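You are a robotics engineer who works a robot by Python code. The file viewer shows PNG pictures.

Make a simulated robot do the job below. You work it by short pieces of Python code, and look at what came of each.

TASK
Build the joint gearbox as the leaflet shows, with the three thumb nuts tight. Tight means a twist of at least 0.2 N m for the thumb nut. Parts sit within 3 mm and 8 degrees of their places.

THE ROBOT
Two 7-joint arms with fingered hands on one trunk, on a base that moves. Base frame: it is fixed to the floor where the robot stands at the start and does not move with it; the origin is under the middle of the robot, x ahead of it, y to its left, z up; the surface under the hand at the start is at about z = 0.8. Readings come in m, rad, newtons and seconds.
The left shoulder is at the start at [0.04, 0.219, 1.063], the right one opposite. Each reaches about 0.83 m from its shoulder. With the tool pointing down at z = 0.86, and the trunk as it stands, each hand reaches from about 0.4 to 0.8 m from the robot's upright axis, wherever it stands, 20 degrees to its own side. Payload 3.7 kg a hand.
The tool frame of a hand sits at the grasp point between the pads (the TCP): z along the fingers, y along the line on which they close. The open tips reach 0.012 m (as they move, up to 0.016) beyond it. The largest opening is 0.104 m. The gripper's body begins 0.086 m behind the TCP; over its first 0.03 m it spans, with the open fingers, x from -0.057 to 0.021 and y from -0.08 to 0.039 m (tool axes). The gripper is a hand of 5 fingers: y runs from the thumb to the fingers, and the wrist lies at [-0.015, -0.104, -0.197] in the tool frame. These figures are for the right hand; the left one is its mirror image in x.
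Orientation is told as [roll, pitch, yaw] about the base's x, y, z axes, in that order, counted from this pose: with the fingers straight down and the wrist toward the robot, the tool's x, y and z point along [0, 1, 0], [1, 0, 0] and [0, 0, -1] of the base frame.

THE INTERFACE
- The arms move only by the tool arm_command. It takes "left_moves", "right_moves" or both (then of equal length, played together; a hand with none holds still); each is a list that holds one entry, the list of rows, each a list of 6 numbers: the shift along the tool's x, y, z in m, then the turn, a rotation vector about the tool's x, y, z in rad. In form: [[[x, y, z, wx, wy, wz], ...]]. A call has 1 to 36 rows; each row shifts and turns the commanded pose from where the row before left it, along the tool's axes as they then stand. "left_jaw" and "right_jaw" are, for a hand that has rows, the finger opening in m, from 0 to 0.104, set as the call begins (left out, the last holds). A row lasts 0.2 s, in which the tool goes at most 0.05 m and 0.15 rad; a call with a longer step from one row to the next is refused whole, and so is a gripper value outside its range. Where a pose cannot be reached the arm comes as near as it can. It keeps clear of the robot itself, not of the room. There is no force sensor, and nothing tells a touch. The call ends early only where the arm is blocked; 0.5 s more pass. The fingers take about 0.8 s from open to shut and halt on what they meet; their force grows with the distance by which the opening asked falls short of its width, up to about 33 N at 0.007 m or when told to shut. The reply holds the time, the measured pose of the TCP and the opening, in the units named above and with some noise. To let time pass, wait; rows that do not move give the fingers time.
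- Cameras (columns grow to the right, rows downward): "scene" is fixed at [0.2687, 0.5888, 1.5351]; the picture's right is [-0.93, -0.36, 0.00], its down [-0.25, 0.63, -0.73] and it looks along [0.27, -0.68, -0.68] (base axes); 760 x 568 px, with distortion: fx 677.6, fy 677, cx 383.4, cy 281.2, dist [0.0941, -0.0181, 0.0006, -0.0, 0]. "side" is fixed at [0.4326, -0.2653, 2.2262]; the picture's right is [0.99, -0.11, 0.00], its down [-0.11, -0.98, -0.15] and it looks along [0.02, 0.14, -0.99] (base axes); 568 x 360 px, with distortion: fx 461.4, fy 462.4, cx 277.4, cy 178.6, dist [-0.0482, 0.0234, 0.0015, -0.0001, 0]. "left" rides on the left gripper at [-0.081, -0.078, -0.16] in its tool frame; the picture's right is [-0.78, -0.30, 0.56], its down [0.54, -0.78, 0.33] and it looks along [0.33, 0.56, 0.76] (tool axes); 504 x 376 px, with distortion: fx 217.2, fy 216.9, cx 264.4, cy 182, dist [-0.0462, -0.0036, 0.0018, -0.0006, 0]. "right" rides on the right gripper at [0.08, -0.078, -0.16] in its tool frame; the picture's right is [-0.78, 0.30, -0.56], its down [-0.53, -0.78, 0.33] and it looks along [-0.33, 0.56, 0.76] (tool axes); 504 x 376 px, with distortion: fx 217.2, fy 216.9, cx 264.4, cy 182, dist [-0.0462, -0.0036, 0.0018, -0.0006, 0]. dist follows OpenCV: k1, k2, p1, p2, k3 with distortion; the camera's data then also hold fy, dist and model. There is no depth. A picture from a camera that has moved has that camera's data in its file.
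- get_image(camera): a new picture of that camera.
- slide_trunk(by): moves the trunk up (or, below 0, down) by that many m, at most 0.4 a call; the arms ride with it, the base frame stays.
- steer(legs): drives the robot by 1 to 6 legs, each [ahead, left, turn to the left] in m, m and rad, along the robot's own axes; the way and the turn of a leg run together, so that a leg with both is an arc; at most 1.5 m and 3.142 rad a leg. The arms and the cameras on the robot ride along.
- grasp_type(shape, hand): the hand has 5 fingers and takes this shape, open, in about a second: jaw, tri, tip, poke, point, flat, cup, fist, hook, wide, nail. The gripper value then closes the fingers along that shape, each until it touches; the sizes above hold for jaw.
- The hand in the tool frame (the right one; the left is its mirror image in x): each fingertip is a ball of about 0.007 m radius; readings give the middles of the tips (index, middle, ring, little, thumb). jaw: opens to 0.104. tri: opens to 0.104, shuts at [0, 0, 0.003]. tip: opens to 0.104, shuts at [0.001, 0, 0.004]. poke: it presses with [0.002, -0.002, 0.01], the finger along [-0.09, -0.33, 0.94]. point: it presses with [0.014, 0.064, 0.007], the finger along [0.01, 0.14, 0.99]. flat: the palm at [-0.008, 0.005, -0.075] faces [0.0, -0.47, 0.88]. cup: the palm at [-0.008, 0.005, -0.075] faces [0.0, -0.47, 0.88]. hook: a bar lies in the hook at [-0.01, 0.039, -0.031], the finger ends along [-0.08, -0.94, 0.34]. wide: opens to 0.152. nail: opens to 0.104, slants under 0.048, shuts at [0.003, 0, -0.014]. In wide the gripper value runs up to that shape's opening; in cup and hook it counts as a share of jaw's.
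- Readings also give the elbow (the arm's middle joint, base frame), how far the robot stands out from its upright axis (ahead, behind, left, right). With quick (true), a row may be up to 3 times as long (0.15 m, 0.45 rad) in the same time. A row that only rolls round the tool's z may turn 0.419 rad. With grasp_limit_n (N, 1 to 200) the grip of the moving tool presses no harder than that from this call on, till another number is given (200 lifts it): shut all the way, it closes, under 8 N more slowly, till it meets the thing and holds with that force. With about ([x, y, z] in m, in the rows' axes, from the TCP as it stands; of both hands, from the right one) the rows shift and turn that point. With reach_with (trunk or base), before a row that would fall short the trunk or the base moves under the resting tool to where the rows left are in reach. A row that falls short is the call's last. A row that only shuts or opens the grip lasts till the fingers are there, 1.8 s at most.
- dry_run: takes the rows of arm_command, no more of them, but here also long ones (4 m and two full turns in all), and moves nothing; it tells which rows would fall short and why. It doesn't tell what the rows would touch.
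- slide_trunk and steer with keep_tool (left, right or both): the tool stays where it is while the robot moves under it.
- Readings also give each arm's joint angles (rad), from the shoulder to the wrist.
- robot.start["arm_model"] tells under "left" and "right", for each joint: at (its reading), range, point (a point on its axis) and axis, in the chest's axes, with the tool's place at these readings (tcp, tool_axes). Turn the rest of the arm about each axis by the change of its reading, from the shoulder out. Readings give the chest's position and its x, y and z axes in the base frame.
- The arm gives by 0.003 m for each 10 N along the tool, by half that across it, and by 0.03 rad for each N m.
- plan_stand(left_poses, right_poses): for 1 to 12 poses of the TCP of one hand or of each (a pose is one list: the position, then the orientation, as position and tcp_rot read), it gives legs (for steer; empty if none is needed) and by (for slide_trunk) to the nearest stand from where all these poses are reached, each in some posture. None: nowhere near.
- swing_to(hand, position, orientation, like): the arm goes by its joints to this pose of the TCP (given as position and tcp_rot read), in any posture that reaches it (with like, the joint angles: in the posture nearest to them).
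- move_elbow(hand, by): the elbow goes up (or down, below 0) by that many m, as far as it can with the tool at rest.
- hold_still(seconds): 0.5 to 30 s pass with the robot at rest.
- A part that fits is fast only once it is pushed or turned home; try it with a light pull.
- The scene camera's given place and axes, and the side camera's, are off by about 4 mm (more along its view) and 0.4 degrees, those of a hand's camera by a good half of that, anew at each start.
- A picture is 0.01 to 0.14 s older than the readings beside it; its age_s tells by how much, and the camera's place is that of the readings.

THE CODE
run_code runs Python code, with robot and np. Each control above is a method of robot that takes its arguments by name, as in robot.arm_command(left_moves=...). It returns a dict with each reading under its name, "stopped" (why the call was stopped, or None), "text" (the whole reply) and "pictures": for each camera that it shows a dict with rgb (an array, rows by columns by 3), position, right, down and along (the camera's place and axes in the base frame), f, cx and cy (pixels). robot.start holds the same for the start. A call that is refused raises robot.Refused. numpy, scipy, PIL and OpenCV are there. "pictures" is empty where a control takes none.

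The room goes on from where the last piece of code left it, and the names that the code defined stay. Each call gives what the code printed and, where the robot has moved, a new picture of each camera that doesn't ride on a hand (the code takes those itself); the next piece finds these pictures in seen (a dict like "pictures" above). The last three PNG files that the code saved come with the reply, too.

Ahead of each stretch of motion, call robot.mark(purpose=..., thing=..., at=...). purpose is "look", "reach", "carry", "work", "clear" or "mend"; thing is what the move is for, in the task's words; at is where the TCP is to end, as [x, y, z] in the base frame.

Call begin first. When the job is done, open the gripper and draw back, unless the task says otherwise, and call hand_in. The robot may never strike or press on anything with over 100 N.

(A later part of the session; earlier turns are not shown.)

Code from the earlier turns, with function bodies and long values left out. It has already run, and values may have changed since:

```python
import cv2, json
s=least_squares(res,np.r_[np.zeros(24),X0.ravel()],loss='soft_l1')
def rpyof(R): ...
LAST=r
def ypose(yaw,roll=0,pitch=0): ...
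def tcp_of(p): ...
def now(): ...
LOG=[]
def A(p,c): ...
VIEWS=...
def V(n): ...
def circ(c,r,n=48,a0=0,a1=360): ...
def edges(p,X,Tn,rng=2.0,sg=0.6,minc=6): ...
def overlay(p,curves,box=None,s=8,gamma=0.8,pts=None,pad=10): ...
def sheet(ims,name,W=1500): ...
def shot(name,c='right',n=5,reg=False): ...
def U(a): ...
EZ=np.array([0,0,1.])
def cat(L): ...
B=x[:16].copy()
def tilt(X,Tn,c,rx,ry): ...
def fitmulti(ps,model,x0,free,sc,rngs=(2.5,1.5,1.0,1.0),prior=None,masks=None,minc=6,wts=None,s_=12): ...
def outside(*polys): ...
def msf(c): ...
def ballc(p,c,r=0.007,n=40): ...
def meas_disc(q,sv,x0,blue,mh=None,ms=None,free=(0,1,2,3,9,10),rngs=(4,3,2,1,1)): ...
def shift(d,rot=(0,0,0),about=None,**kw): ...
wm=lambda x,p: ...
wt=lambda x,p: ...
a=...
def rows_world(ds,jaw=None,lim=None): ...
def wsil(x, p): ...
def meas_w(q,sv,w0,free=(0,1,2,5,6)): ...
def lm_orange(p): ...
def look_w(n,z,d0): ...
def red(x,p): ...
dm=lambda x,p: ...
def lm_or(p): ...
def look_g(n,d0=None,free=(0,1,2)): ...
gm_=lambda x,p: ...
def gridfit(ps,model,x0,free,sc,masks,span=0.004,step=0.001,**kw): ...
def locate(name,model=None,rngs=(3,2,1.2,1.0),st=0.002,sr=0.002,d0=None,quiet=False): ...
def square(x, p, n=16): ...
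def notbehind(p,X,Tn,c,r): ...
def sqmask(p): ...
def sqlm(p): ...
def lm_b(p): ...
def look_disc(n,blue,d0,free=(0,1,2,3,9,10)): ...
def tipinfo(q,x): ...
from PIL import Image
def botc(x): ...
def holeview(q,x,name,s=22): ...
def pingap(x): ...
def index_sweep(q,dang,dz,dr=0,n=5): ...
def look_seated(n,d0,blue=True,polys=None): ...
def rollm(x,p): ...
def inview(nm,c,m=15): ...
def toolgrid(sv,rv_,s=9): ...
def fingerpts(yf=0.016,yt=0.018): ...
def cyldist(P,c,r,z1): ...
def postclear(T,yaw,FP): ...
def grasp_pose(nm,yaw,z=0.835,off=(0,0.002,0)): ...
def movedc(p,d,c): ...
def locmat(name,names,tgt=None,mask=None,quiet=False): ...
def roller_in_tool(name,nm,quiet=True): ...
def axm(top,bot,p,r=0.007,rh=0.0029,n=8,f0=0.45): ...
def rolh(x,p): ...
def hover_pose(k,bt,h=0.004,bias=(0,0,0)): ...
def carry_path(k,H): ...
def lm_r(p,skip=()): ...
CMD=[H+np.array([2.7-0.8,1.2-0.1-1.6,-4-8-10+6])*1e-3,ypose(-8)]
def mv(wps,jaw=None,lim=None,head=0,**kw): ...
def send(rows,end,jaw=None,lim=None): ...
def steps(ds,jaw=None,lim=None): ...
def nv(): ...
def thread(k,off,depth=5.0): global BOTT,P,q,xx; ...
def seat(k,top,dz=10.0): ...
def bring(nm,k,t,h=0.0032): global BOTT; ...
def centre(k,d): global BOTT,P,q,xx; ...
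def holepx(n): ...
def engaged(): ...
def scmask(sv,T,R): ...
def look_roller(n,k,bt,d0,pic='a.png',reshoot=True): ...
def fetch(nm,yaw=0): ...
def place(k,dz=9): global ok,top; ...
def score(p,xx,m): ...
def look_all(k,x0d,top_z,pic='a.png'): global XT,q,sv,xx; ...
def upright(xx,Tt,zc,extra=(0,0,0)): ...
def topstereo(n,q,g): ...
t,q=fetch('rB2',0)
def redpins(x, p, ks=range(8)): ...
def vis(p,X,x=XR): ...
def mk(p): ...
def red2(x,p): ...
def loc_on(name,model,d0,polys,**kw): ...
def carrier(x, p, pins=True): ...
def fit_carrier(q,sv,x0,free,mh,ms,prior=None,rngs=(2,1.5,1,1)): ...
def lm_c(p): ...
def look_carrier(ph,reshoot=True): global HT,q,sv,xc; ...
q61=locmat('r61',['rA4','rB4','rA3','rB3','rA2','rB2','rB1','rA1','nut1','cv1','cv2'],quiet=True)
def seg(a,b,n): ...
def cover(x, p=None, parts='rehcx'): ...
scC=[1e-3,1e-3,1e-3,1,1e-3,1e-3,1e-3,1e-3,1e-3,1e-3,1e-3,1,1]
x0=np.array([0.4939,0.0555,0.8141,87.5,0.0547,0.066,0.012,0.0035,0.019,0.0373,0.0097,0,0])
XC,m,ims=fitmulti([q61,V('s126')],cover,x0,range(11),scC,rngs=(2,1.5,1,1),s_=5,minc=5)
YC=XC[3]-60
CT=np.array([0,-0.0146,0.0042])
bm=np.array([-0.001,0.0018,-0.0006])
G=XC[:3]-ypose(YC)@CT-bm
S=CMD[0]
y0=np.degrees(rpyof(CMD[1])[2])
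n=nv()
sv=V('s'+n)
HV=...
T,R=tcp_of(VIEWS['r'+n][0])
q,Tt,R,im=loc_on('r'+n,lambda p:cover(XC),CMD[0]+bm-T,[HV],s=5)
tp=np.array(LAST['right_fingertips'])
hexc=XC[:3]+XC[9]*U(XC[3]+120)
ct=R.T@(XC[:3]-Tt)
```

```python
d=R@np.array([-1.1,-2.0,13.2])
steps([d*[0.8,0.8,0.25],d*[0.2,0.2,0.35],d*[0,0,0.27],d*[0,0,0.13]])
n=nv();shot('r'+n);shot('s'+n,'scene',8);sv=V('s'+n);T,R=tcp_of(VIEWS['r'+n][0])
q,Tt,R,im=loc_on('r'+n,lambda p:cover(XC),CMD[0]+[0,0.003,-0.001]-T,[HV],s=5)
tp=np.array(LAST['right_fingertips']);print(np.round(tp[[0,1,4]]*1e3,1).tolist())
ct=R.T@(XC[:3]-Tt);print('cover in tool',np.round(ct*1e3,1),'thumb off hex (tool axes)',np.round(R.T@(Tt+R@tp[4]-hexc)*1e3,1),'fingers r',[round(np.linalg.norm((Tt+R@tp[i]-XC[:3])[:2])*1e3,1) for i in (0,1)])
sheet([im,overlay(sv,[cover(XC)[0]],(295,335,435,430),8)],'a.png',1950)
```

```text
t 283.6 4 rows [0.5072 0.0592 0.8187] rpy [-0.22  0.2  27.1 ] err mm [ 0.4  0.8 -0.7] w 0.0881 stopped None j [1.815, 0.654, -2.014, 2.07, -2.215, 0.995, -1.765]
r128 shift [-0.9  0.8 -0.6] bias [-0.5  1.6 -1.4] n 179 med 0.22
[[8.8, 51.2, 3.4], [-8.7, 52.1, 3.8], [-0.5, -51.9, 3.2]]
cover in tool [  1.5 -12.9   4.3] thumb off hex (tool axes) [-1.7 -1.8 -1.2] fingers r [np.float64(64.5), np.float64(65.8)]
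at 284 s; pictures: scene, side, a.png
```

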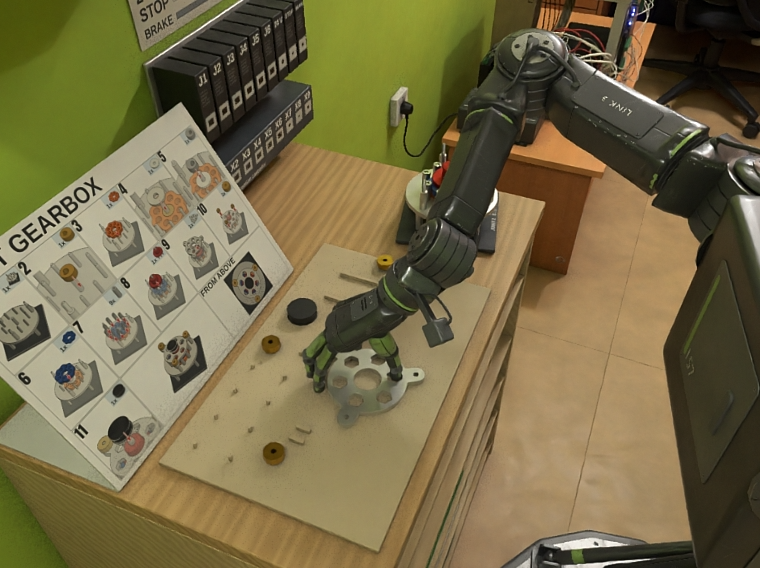

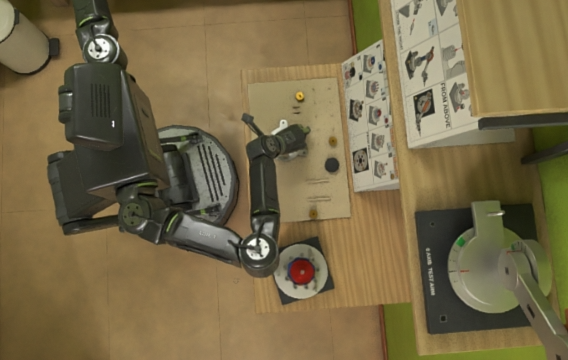

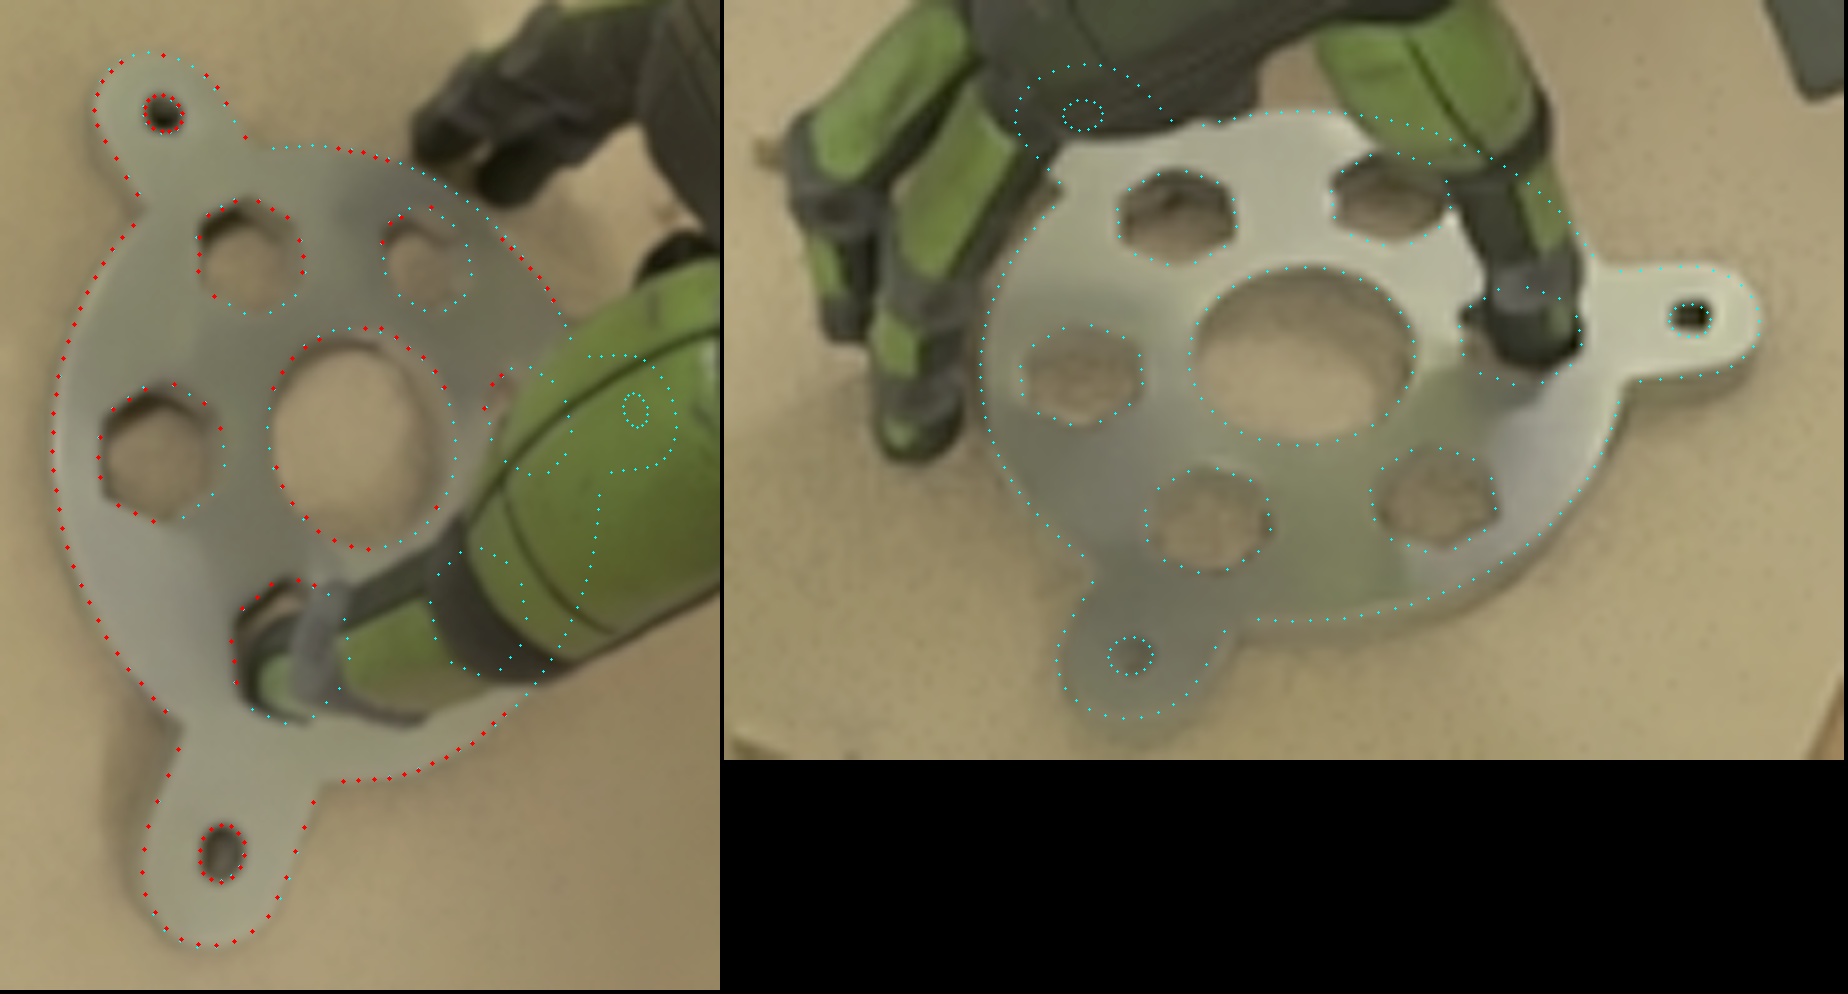

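```python
d=R@np.array([1.1,0.2,1.2])
steps([d,(0,0,0),(0,0,0)],jaw=0.070,lim=16)
n=nv();shot('r'+n);shot('s'+n,'scene',8);sv=V('s'+n);T,R=tcp_of(VIEWS['r'+n][0])
print(np.round(np.array(LAST['right_fingertips'])[[0,1,4]]*1e3,1).tolist())
HV2=[(225,280),(228,268),(244,257),(262,250),(272,244),(282,222),(303,200),(300,180),(282,196),(260,188),(256,170),(288,144),(320,136),(504,136),(504,376),(400,376),(340,258),(284,287),(262,293),(230,293)]
ms=outside([(290,300),(400,300),(400,365),(403,385),(388,385),(378,355),(335,355),(328,395),(290,395)])
xs,m,ims=fitmulti([sv],cover,XC,(0,1,3),scC,rngs=(2,1.5,1),masks=[ms],s_=7,minc=5);print('moved',np.round((xs-XC)[:2]*1e3,2),round(xs[3]-XC[3],2))
q,Tt,R,im=loc_on('r'+n,lambda p:cover(xs),CMD[0]+[-0.0005,0.002,-0.001]-T,[HV2],s=4)
CT=R.T@(xs[:3]-Tt);CY=xs[3]-np.degrees(rpyof(CMD[1])[2]);print('cover in tool',np.round(CT*1e3,1),CY)
sheet([im]+ims,'a.png',1950)
```

```text
t 284.8 3 rows [0.5072 0.0608 0.8198] rpy [-0.32 -0.13 27.23] err mm [0.7 1.3 1.6] w 0.0766 stopped None j [1.812, 0.651, -2.012, 2.07, -2.224, 0.997, -1.758]
[[8.9, 45.2, 4.0], [-9.6, 44.7, 4.4], [0.4, -44.5, 3.0]]
moved [0.46 0.11] 0.42
r129 shift [-1.9  0.6 -2. ] bias [-1.2  1.9 -0.4] n 154 med 0.26
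cover in tool [ -0.2 -12.2   4. ] 60.418304564650185
at 285 s; pictures: scene, side, a.png
```

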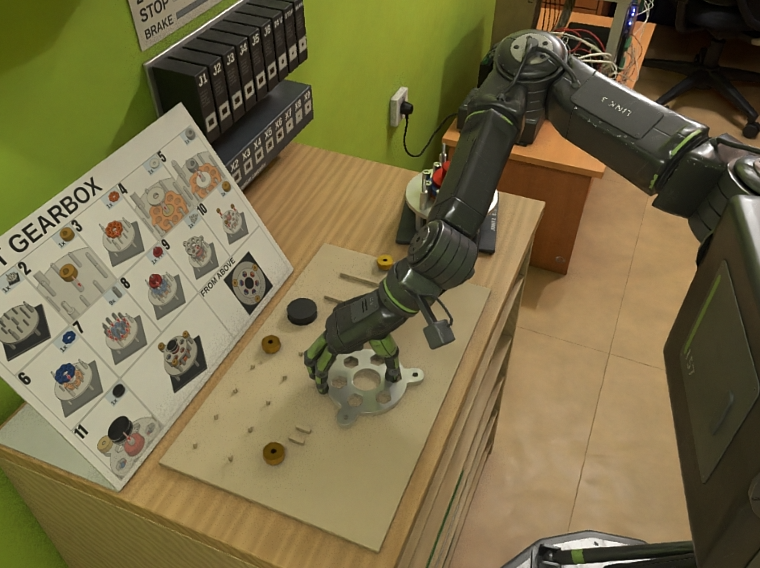

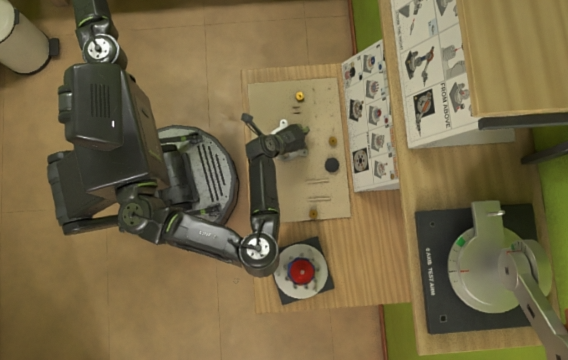

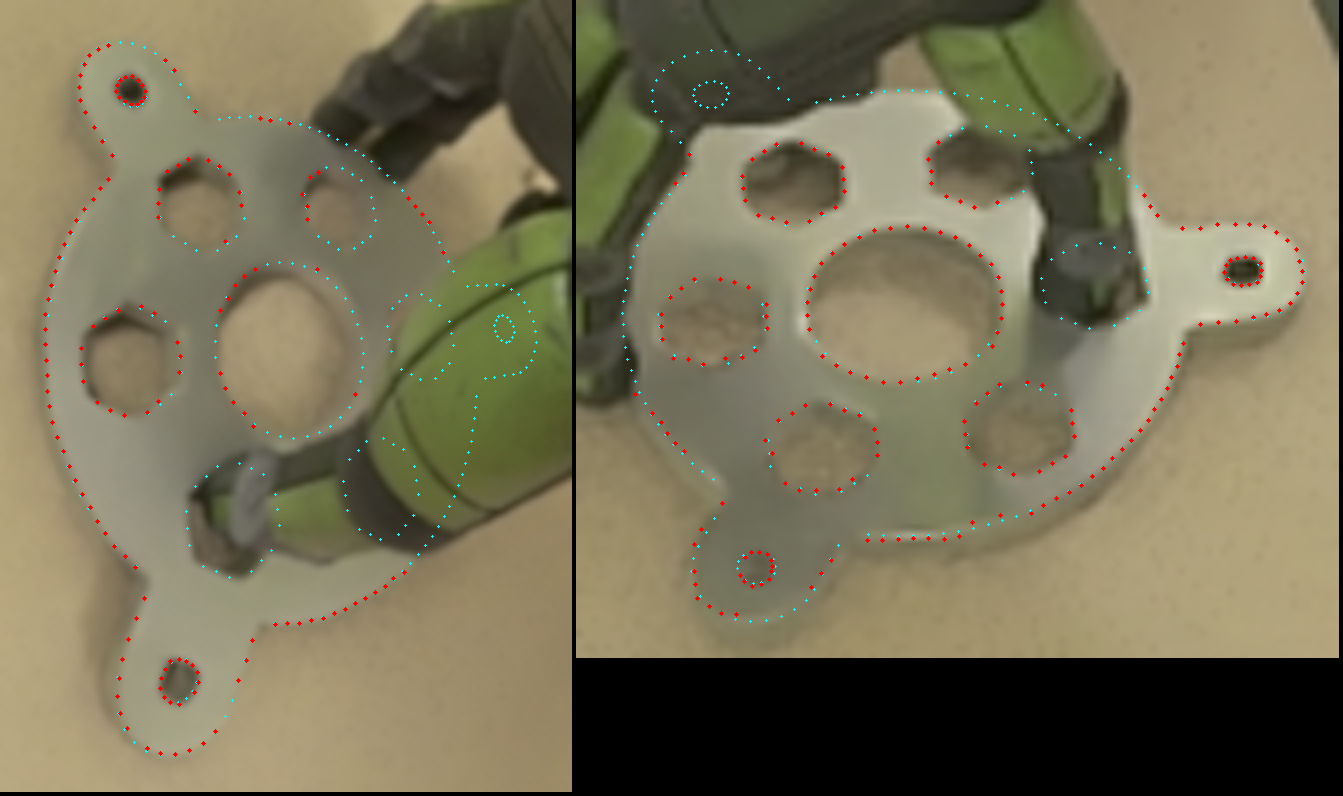

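```python
YQ=B[3]+20+120-CY;bb=np.array([-0.0008,0.0008,0.0004])
Hh=B[:3]+EZ*(0.0563+0.008+0.005)-ypose(YQ)@CT-bb;print(YQ,Hh)
robot.mark(purpose='carry',thing='cover',at=[float(v) for v in Hh-[0,0,0.026]])
steps([(0,0,3),(0,0,7),(0,0,8)])
n=nv();shot('r'+n);shot('s'+n,'scene',8);sv=V('s'+n);T,R=tcp_of(VIEWS['r'+n][0]);p=V('r'+n)
x0=xs.copy();x0[:3]=T+R@CT
xh,m,ims=fitmulti([p],cover,x0,(0,1,2,3,11,12),scC,rngs=(3,2,1.2,1),masks=[outside(HV2)],s_=4,minc=5)
print('in tool',np.round(R.T@(xh[:3]-T)*1e3,1),'phase',round(xh[3]-np.degrees(rpyof(R)[2]),2),'tilt',np.round(xh[11:],1),round(m,2));print(np.round(np.array(LAST['right_fingertips'])[[0,1,4]]*1e3,1).tolist())
sheet(ims+[overlay(sv,[],(295,325,435,430),8)],'a.png',1950)
```

```text
1.1931224213756622 [ 0.5099 -0.3373  0.93  ]
t 285.9 3 rows [0.5063 0.0592 0.8347] rpy [-0.2   0.17 27.24] err mm [-0.2 -0.3 -1.5] w 0.0653 stopped None j [1.859, 0.654, -2.012, 2.075, -2.162, 0.998, -1.78]
in tool [  1.3 -10.9   0.7] phase 59.61 tilt [-3.9  0.6] 0.28
[[9.7, 39.6, 4.1], [-8.4, 42.2, 3.0], [-0.5, -40.3, 2.5]]
at 286 s; pictures: scene, side, a.png
```

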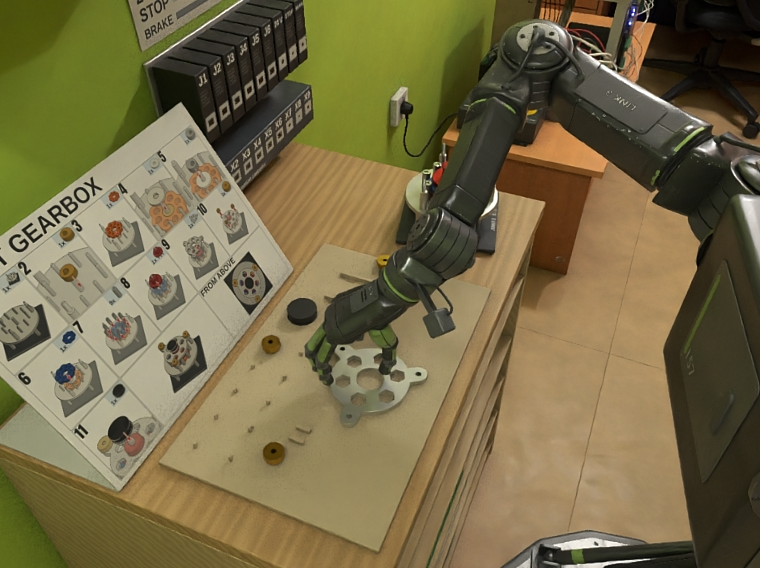

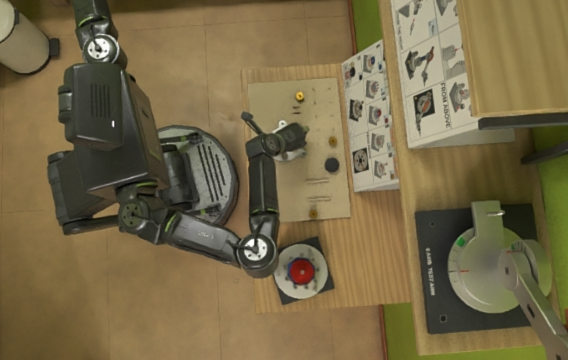

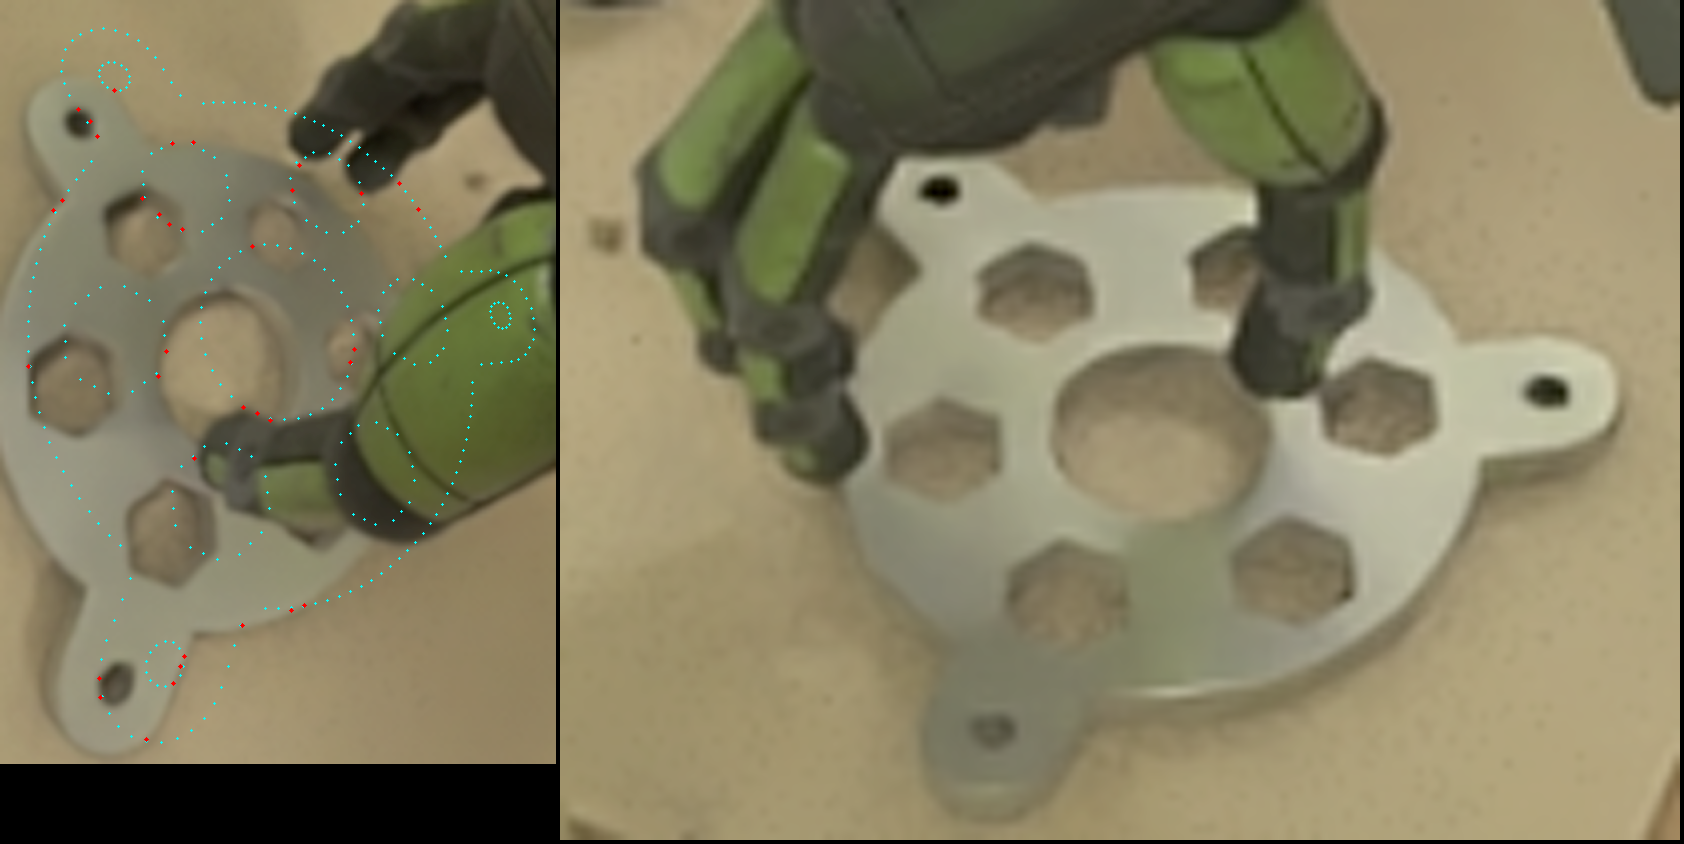

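```python
ms=outside([(290,300),(400,300),(400,355),(392,376),(378,376),(378,343),(336,345),(334,386),(290,390)])
best=[]
for dx in (-0.002,-0.005,-0.008):
  for dy in (-0.004,-0.001,0.002):
    x0=XC.copy();x0[0]+=dx;x0[1]+=dy
    xs,m,ims=fitmulti([sv],cover,x0,(0,1,3),scC,rngs=(3,2,1),masks=[ms],s_=7,minc=5)
    e,nr,ok,pk=edges(sv,*cover(xs),0.8);best.append((np.minimum(pk,30)[ok].sum(),xs,ims))
best.sort(key=lambda a:-a[0]);_,XC2,ims=best[0];print('moved',np.round((XC2-XC)[:2]*1e3,2),round(XC2[3]-XC[3],2))
HV3=[(227,268),(232,254),(246,252),(262,250),(272,240),(282,222),(303,200),(300,180),(282,199),(254,192),(250,176),(288,144),(320,136),(504,136),(504,376),(400,376),(340,258),(284,287),(256,287),(236,280)]
q,Tt,R,im=loc_on('r'+n,lambda p:cover(XC2),CMD[0]+[-0.0005,0.002,-0.001]-T,[HV3],s=4)
print('cover in tool',np.round(R.T@(XC2[:3]-Tt)*1e3,1))
# thickness: lower edge of the near rim in the scene view
def lowrim(x,p): return cat([circ([XC2[0],XC2[1],x[0]],XC2[4],24,XC2[3]+19,XC2[3]+85)])
z,m,i2=fitmulti([sv],lowrim,[0.806],(0,),[1e-3],rngs=(1.5,1),s_=8,minc=3);print('bottom z',z)
sheet(ims+[im]+i2,'a.png',1950)
```

```text
moved [-3.16 -2.61] 0.38
r130 shift [-0.2  1.2 -1.1] bias [-0.4  1.  -2.6] n 191 med 0.25
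cover in tool [  0.2 -16.8  19.9]
bottom z [0.8042]
at 286 s; pictures: a.png
```

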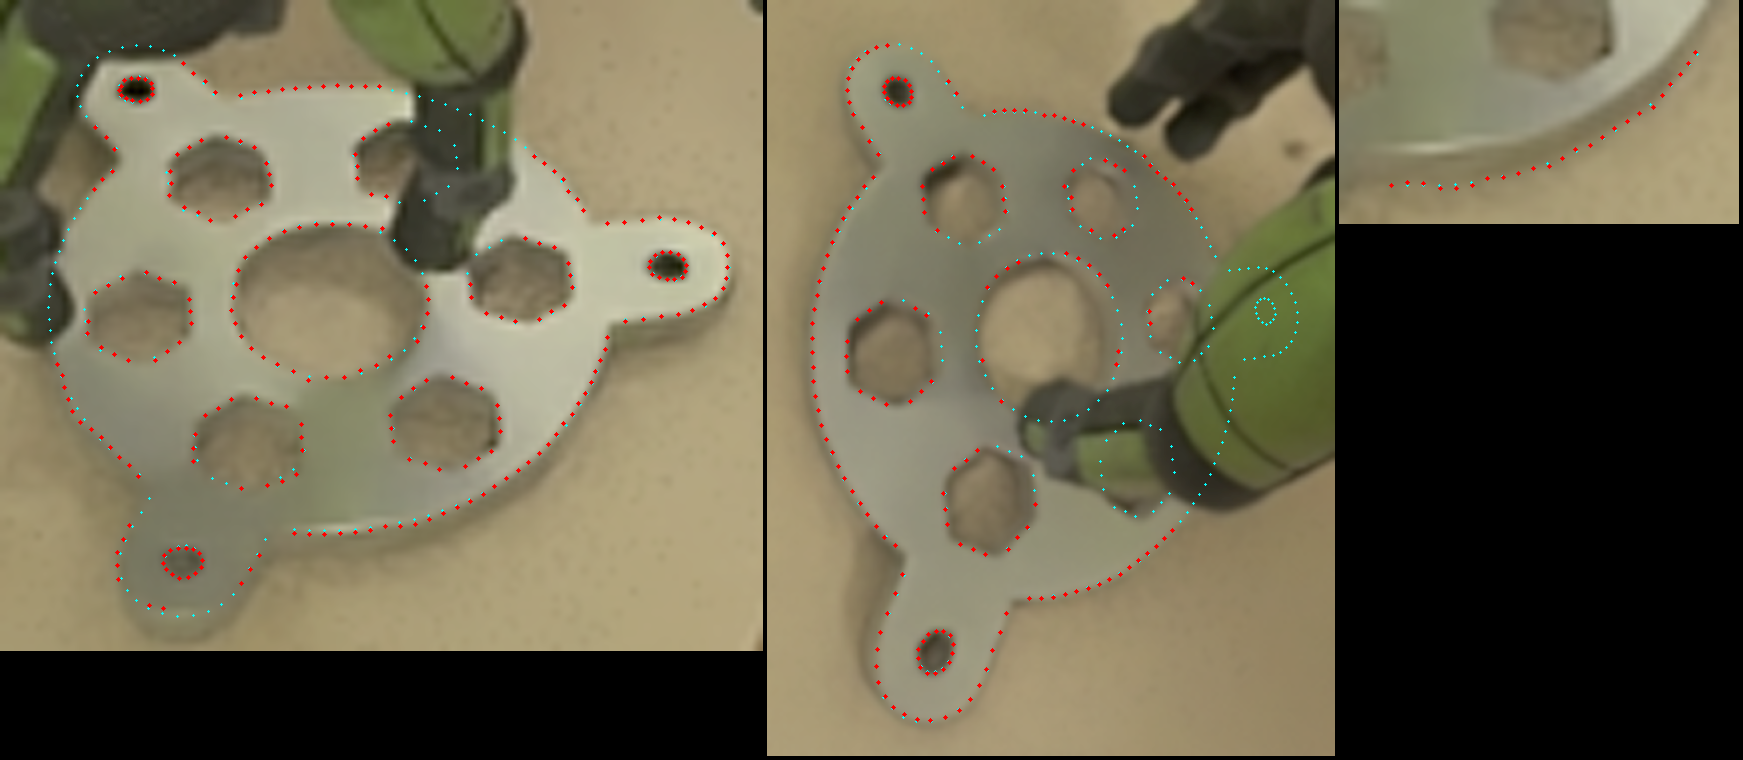

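```python
import inspect
print(CMD, XC2, YC)
print(now())
```

```text
[array([0.5065, 0.0595, 0.8362]), array([[-0.4613,  0.8872,  0.    ],
       [ 0.8872,  0.4613,  0.    ],
       [ 0.    ,  0.    , -1.    ]])] [ 0.491   0.0528  0.8138 87.8537  0.0541  0.0663  0.0118  0.0035  0.019   0.0372  0.0101  0.      0.    ] 27.47339838046807
(array([0.5063, 0.0592, 0.8347]), array([[-0.4578,  0.8891, -0.001 ],
       [ 0.8891,  0.4578, -0.0045],
       [-0.0035, -0.0029, -1.    ]]))
at 286 s; pictures: none, as the robot has not moved
```

```python
n=nv();print(n)
p=shot('h%d'%n,'right',5); s=shot('s%d'%n,'scene',5); t=shot('t%d'%n,'side',5)
a=cv2.resize(p['rgb'],None,fx=3,fy=3,interpolation=cv2.INTER_CUBIC)
Image.fromarray(a.astype(np.uint8)).save('a.png')
Image.fromarray(cv2.resize(s['rgb'],None,fx=2,fy=2,interpolation=cv2.INTER_CUBIC).astype(np.uint8)).save('b.png')
Image.fromarray(cv2.resize(t['rgb'],None,fx=3,fy=3,interpolation=cv2.INTER_CUBIC).astype(np.uint8)).save('c.png')
print(LAST['text'] if isinstance(LAST,dict) else LAST)
```

```text
131
Traceback (most recent call last):
  File "code170", line 2, in <module>
    p=shot('h%d'%n,'right',5); s=shot('s%d'%n,'scene',5); t=shot('t%d'%n,'side',5)
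           ~~~~~^~
TypeError: %d format: a real number is required, not str
at 286 s; pictures: none, as the robot has not moved
```

```python
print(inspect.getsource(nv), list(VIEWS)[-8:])
p=shot('h'+n,'right',5); s=shot('s'+n,'scene',5); t=shot('t'+n,'side',5)
a=cv2.resize(p['rgb'],None,fx=3,fy=3,interpolation=cv2.INTER_CUBIC)
Image.fromarray(a.astype(np.uint8)).save('a.png')
Image.fromarray(cv2.resize(s['rgb'],None,fx=2,fy=2,interpolation=cv2.INTER_CUBIC).astype(np.uint8)).save('b.png')
Image.fromarray(cv2.resize(t['rgb'],None,fx=3,fy=3,interpolation=cv2.INTER_CUBIC).astype(np.uint8)).save('c.png')
print(LAST['text'] if isinstance(LAST,dict) and 'text' in LAST else LAST)
```

```text
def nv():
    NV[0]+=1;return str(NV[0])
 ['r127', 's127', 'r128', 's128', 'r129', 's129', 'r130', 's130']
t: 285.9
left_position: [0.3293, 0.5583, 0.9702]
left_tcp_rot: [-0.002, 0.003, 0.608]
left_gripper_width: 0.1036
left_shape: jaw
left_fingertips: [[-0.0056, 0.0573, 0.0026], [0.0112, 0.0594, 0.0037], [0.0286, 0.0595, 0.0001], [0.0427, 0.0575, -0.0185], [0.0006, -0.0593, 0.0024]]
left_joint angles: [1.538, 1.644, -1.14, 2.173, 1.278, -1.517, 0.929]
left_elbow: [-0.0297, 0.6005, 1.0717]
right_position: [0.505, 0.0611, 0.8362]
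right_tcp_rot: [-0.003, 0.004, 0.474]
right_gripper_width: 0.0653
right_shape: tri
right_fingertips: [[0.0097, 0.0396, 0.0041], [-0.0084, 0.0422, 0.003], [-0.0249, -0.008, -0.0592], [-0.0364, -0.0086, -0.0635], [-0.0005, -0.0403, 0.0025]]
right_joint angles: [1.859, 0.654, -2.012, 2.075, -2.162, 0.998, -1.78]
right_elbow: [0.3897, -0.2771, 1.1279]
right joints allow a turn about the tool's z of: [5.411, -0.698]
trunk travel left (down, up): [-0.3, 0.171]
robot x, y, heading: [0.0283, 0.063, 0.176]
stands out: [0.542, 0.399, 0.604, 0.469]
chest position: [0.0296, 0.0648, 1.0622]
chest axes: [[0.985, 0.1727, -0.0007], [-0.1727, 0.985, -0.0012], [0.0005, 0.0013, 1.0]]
at 286 s; pictures: a.png, b.png, c.png
```

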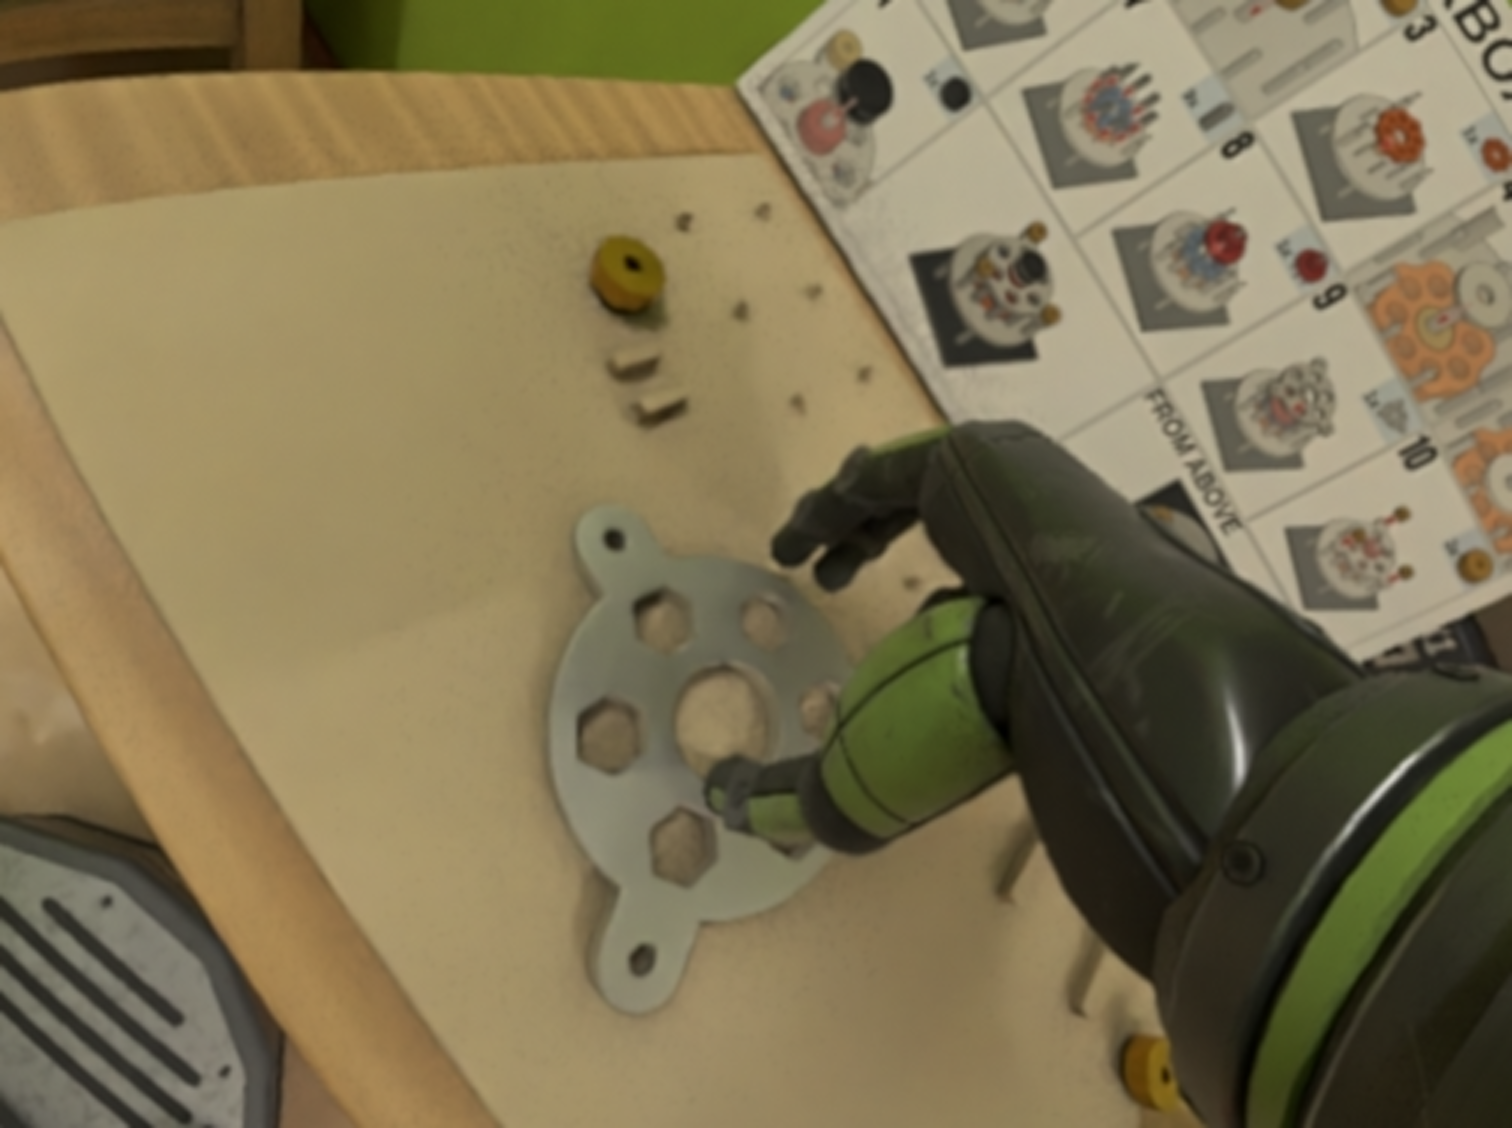

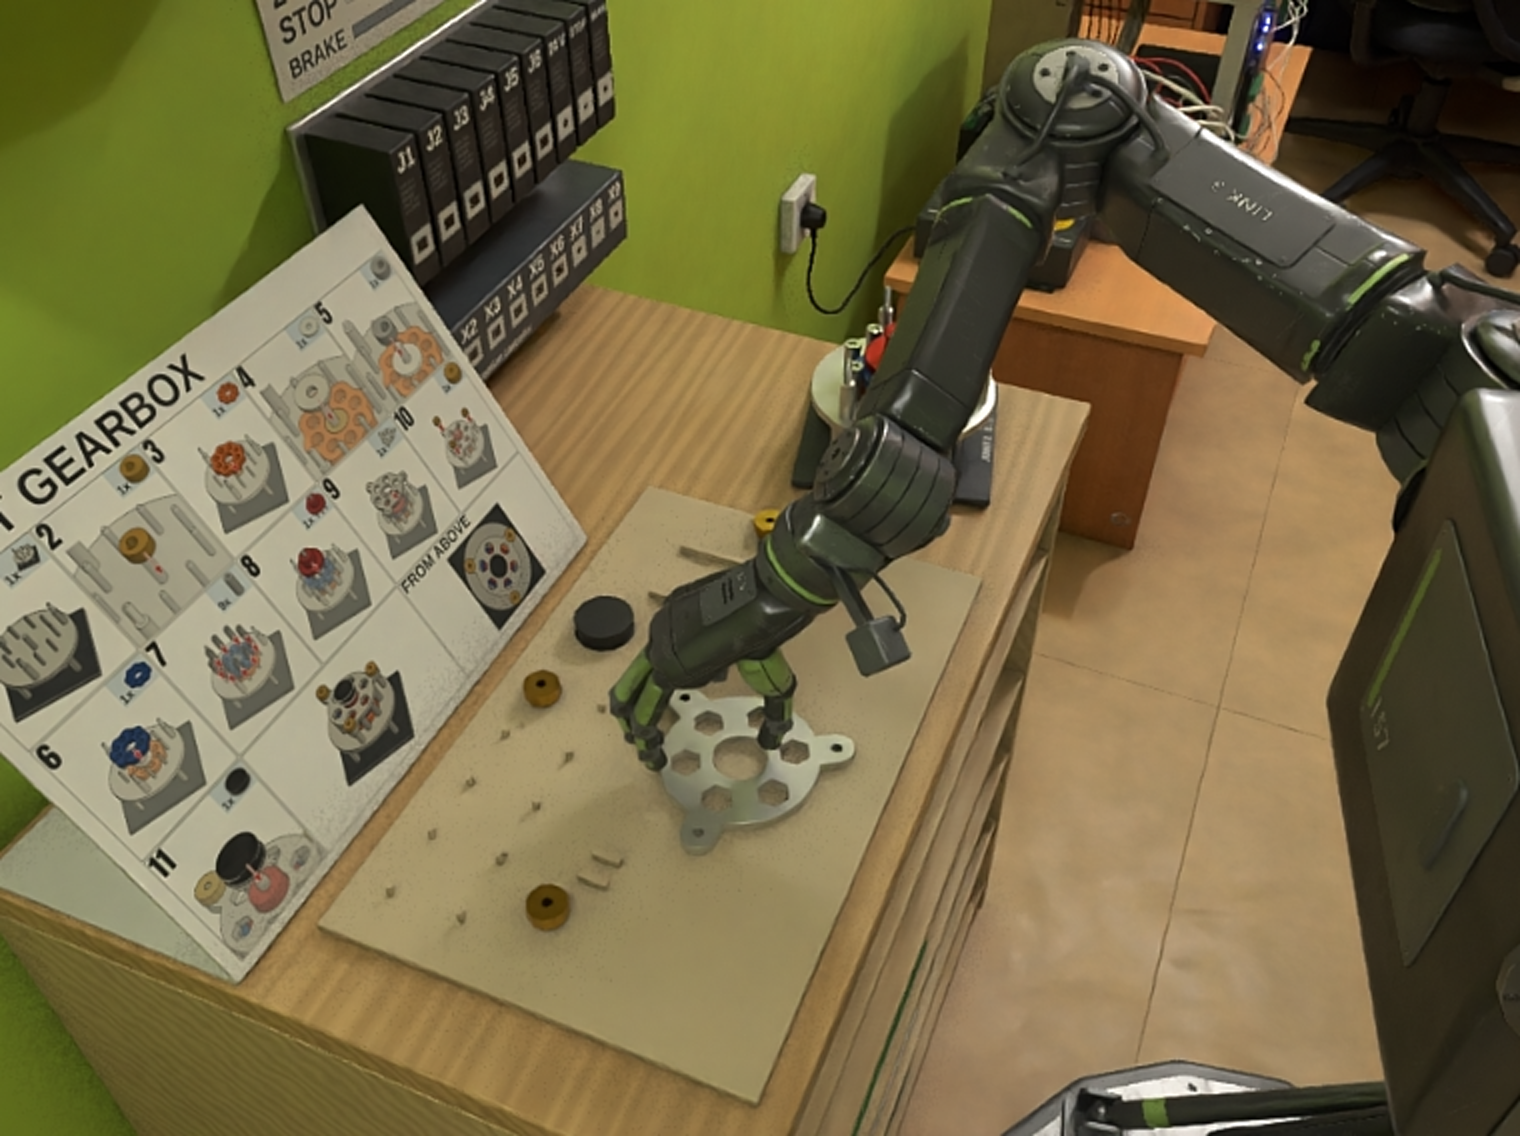

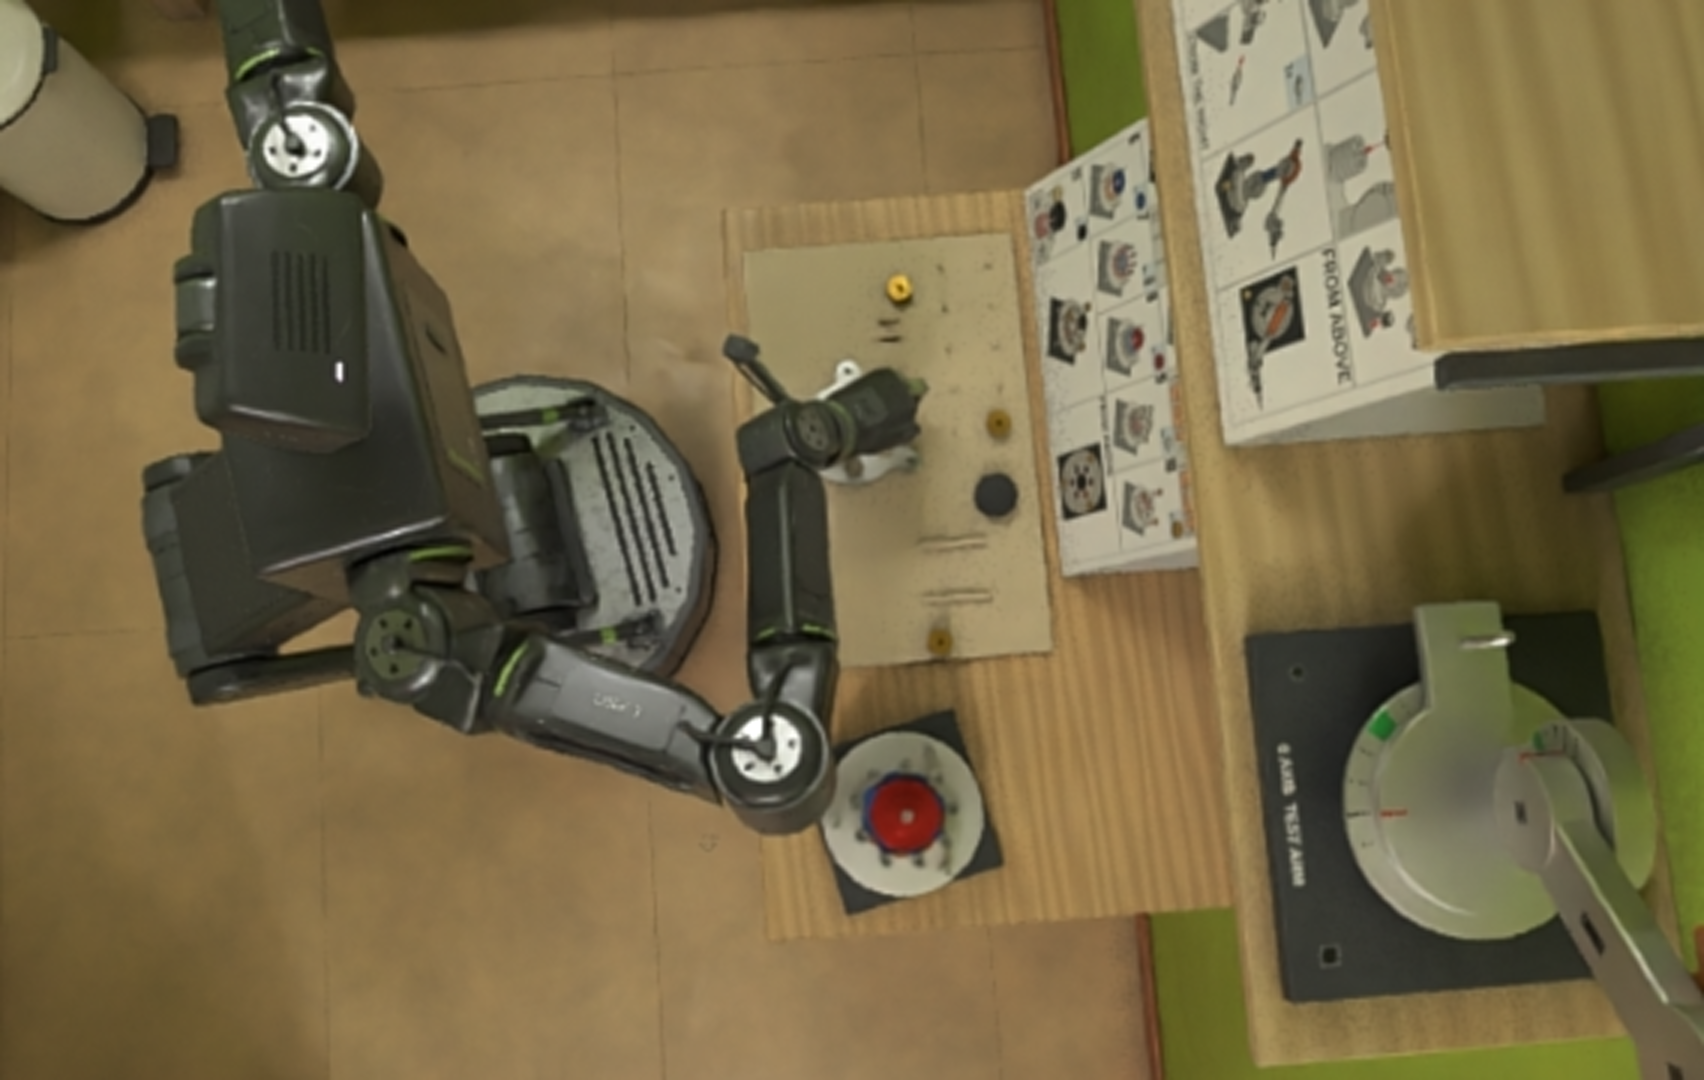

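```python
YC=XC2[3]-60
Rn=ypose(YC)
tgt=CMD[0]-0.003*U(YC)+np.array([0,0,-0.006])
robot.mark(purpose='mend',thing='cover',at=[float(v) for v in tgt+np.array([0,0,-0.014])])
r=mv([(tgt,Rn)],jaw=0.087,v=0.003,acc=0.002)
print(r['right_fingertips'],r['right_gripper_width'])
n=nv();shot('r'+n,'right',5);shot('s'+n,'scene',5)
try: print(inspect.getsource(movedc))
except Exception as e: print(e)
q,Tt,R,img=loc_on('r'+n,lambda p:cover(XC2,p),np.zeros(3),HV,s=5)
print('cover in tool',np.round(R.T@(XC2[:3]-Tt)*1e3,1), 'rpy',np.degrees(rpyof(R)))
sheet([img],'a.png')
```

```text
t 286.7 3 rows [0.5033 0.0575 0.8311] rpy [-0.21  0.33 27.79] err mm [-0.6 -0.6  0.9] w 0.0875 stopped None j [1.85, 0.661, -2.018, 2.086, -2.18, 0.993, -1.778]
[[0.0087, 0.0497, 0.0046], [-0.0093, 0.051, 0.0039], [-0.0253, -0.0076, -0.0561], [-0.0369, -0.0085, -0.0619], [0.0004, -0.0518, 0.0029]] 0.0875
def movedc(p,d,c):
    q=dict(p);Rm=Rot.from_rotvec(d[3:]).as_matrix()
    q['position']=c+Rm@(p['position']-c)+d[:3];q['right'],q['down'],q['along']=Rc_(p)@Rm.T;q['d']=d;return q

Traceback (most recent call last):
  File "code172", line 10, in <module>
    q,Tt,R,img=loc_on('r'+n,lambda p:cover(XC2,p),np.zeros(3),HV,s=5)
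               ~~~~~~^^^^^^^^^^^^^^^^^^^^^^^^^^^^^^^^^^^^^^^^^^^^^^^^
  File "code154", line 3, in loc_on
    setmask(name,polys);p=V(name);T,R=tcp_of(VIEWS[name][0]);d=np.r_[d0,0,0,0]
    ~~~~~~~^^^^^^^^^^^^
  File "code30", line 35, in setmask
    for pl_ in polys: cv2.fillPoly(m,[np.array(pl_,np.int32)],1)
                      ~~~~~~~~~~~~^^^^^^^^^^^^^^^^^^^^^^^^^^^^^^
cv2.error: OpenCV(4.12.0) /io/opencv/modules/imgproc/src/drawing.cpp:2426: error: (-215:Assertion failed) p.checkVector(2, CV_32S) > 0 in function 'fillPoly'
at 287 s; pictures: scene, side
```

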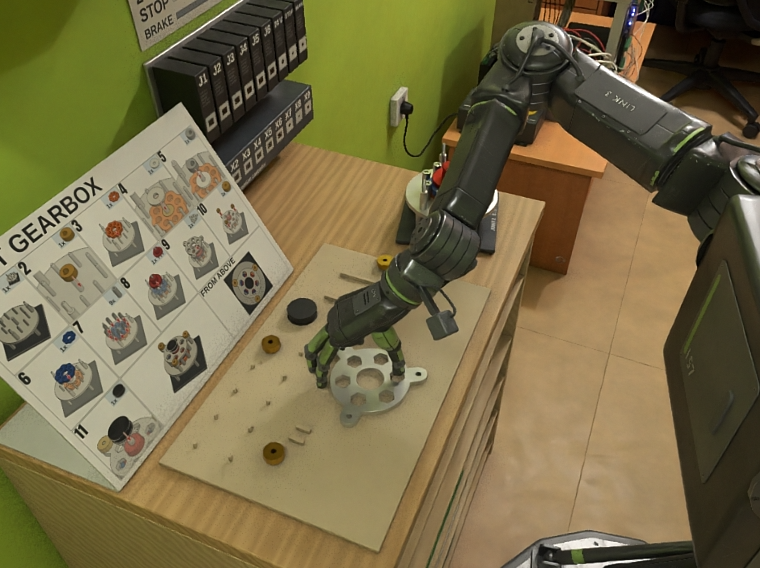

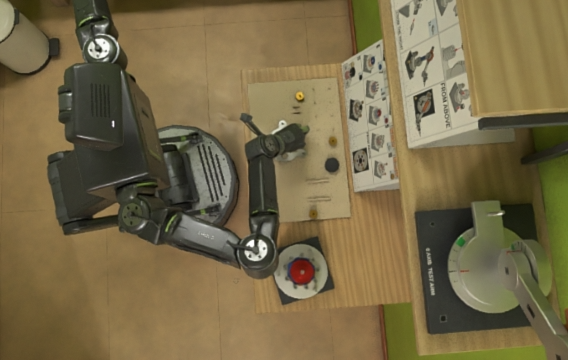

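```python
print(HV)
q,Tt,R,img=loc_on('r'+n,lambda p:cover(XC2,p),np.zeros(3),[HV],s=5)
print('cover in tool',np.round(R.T@(XC2[:3]-Tt)*1e3,1), 'rpy',np.degrees(rpyof(R)),Tt)
tips=np.array(LAST['right_fingertips'])
for i in (0,1,4):
    w=Tt+R@tips[i];print(i,np.round((w-XC2[:3])*1e3,1),'r',np.round(np.linalg.norm((w-XC2[:3])[:2])*1e3,1))
print('thumb-hex',np.round((Tt+R@tips[4]-XC2[:3]-XC2[9]*U(XC2[3]+120))*1e3,1))
sheet([img],'a.png')
```

```text
[(227, 283), (230, 275), (246, 262), (263, 255), (272, 246), (282, 222), (303, 200), (300, 180), (282, 190), (262, 182), (258, 168), (288, 144), (320, 136), (504, 136), (504, 376), (400, 376), (340, 258), (284, 287), (262, 295), (232, 295)]
r132 shift [-0.3  1.  -2.2] bias [-0.8  0.4 -1.3] n 199 med 0.24
cover in tool [  0.7 -13.2  15.2] rpy [-0.21    0.332  27.7893] [0.503  0.0585 0.8289]
0 [51.9 36.5 10.2] r 63.4
1 [61.4 21.2 10.9] r 65.0
4 [-34.  -18.2  12.5] r 38.6
thumb-hex [-1.1 -0.8 12.5]
at 287 s; pictures: a.png
```

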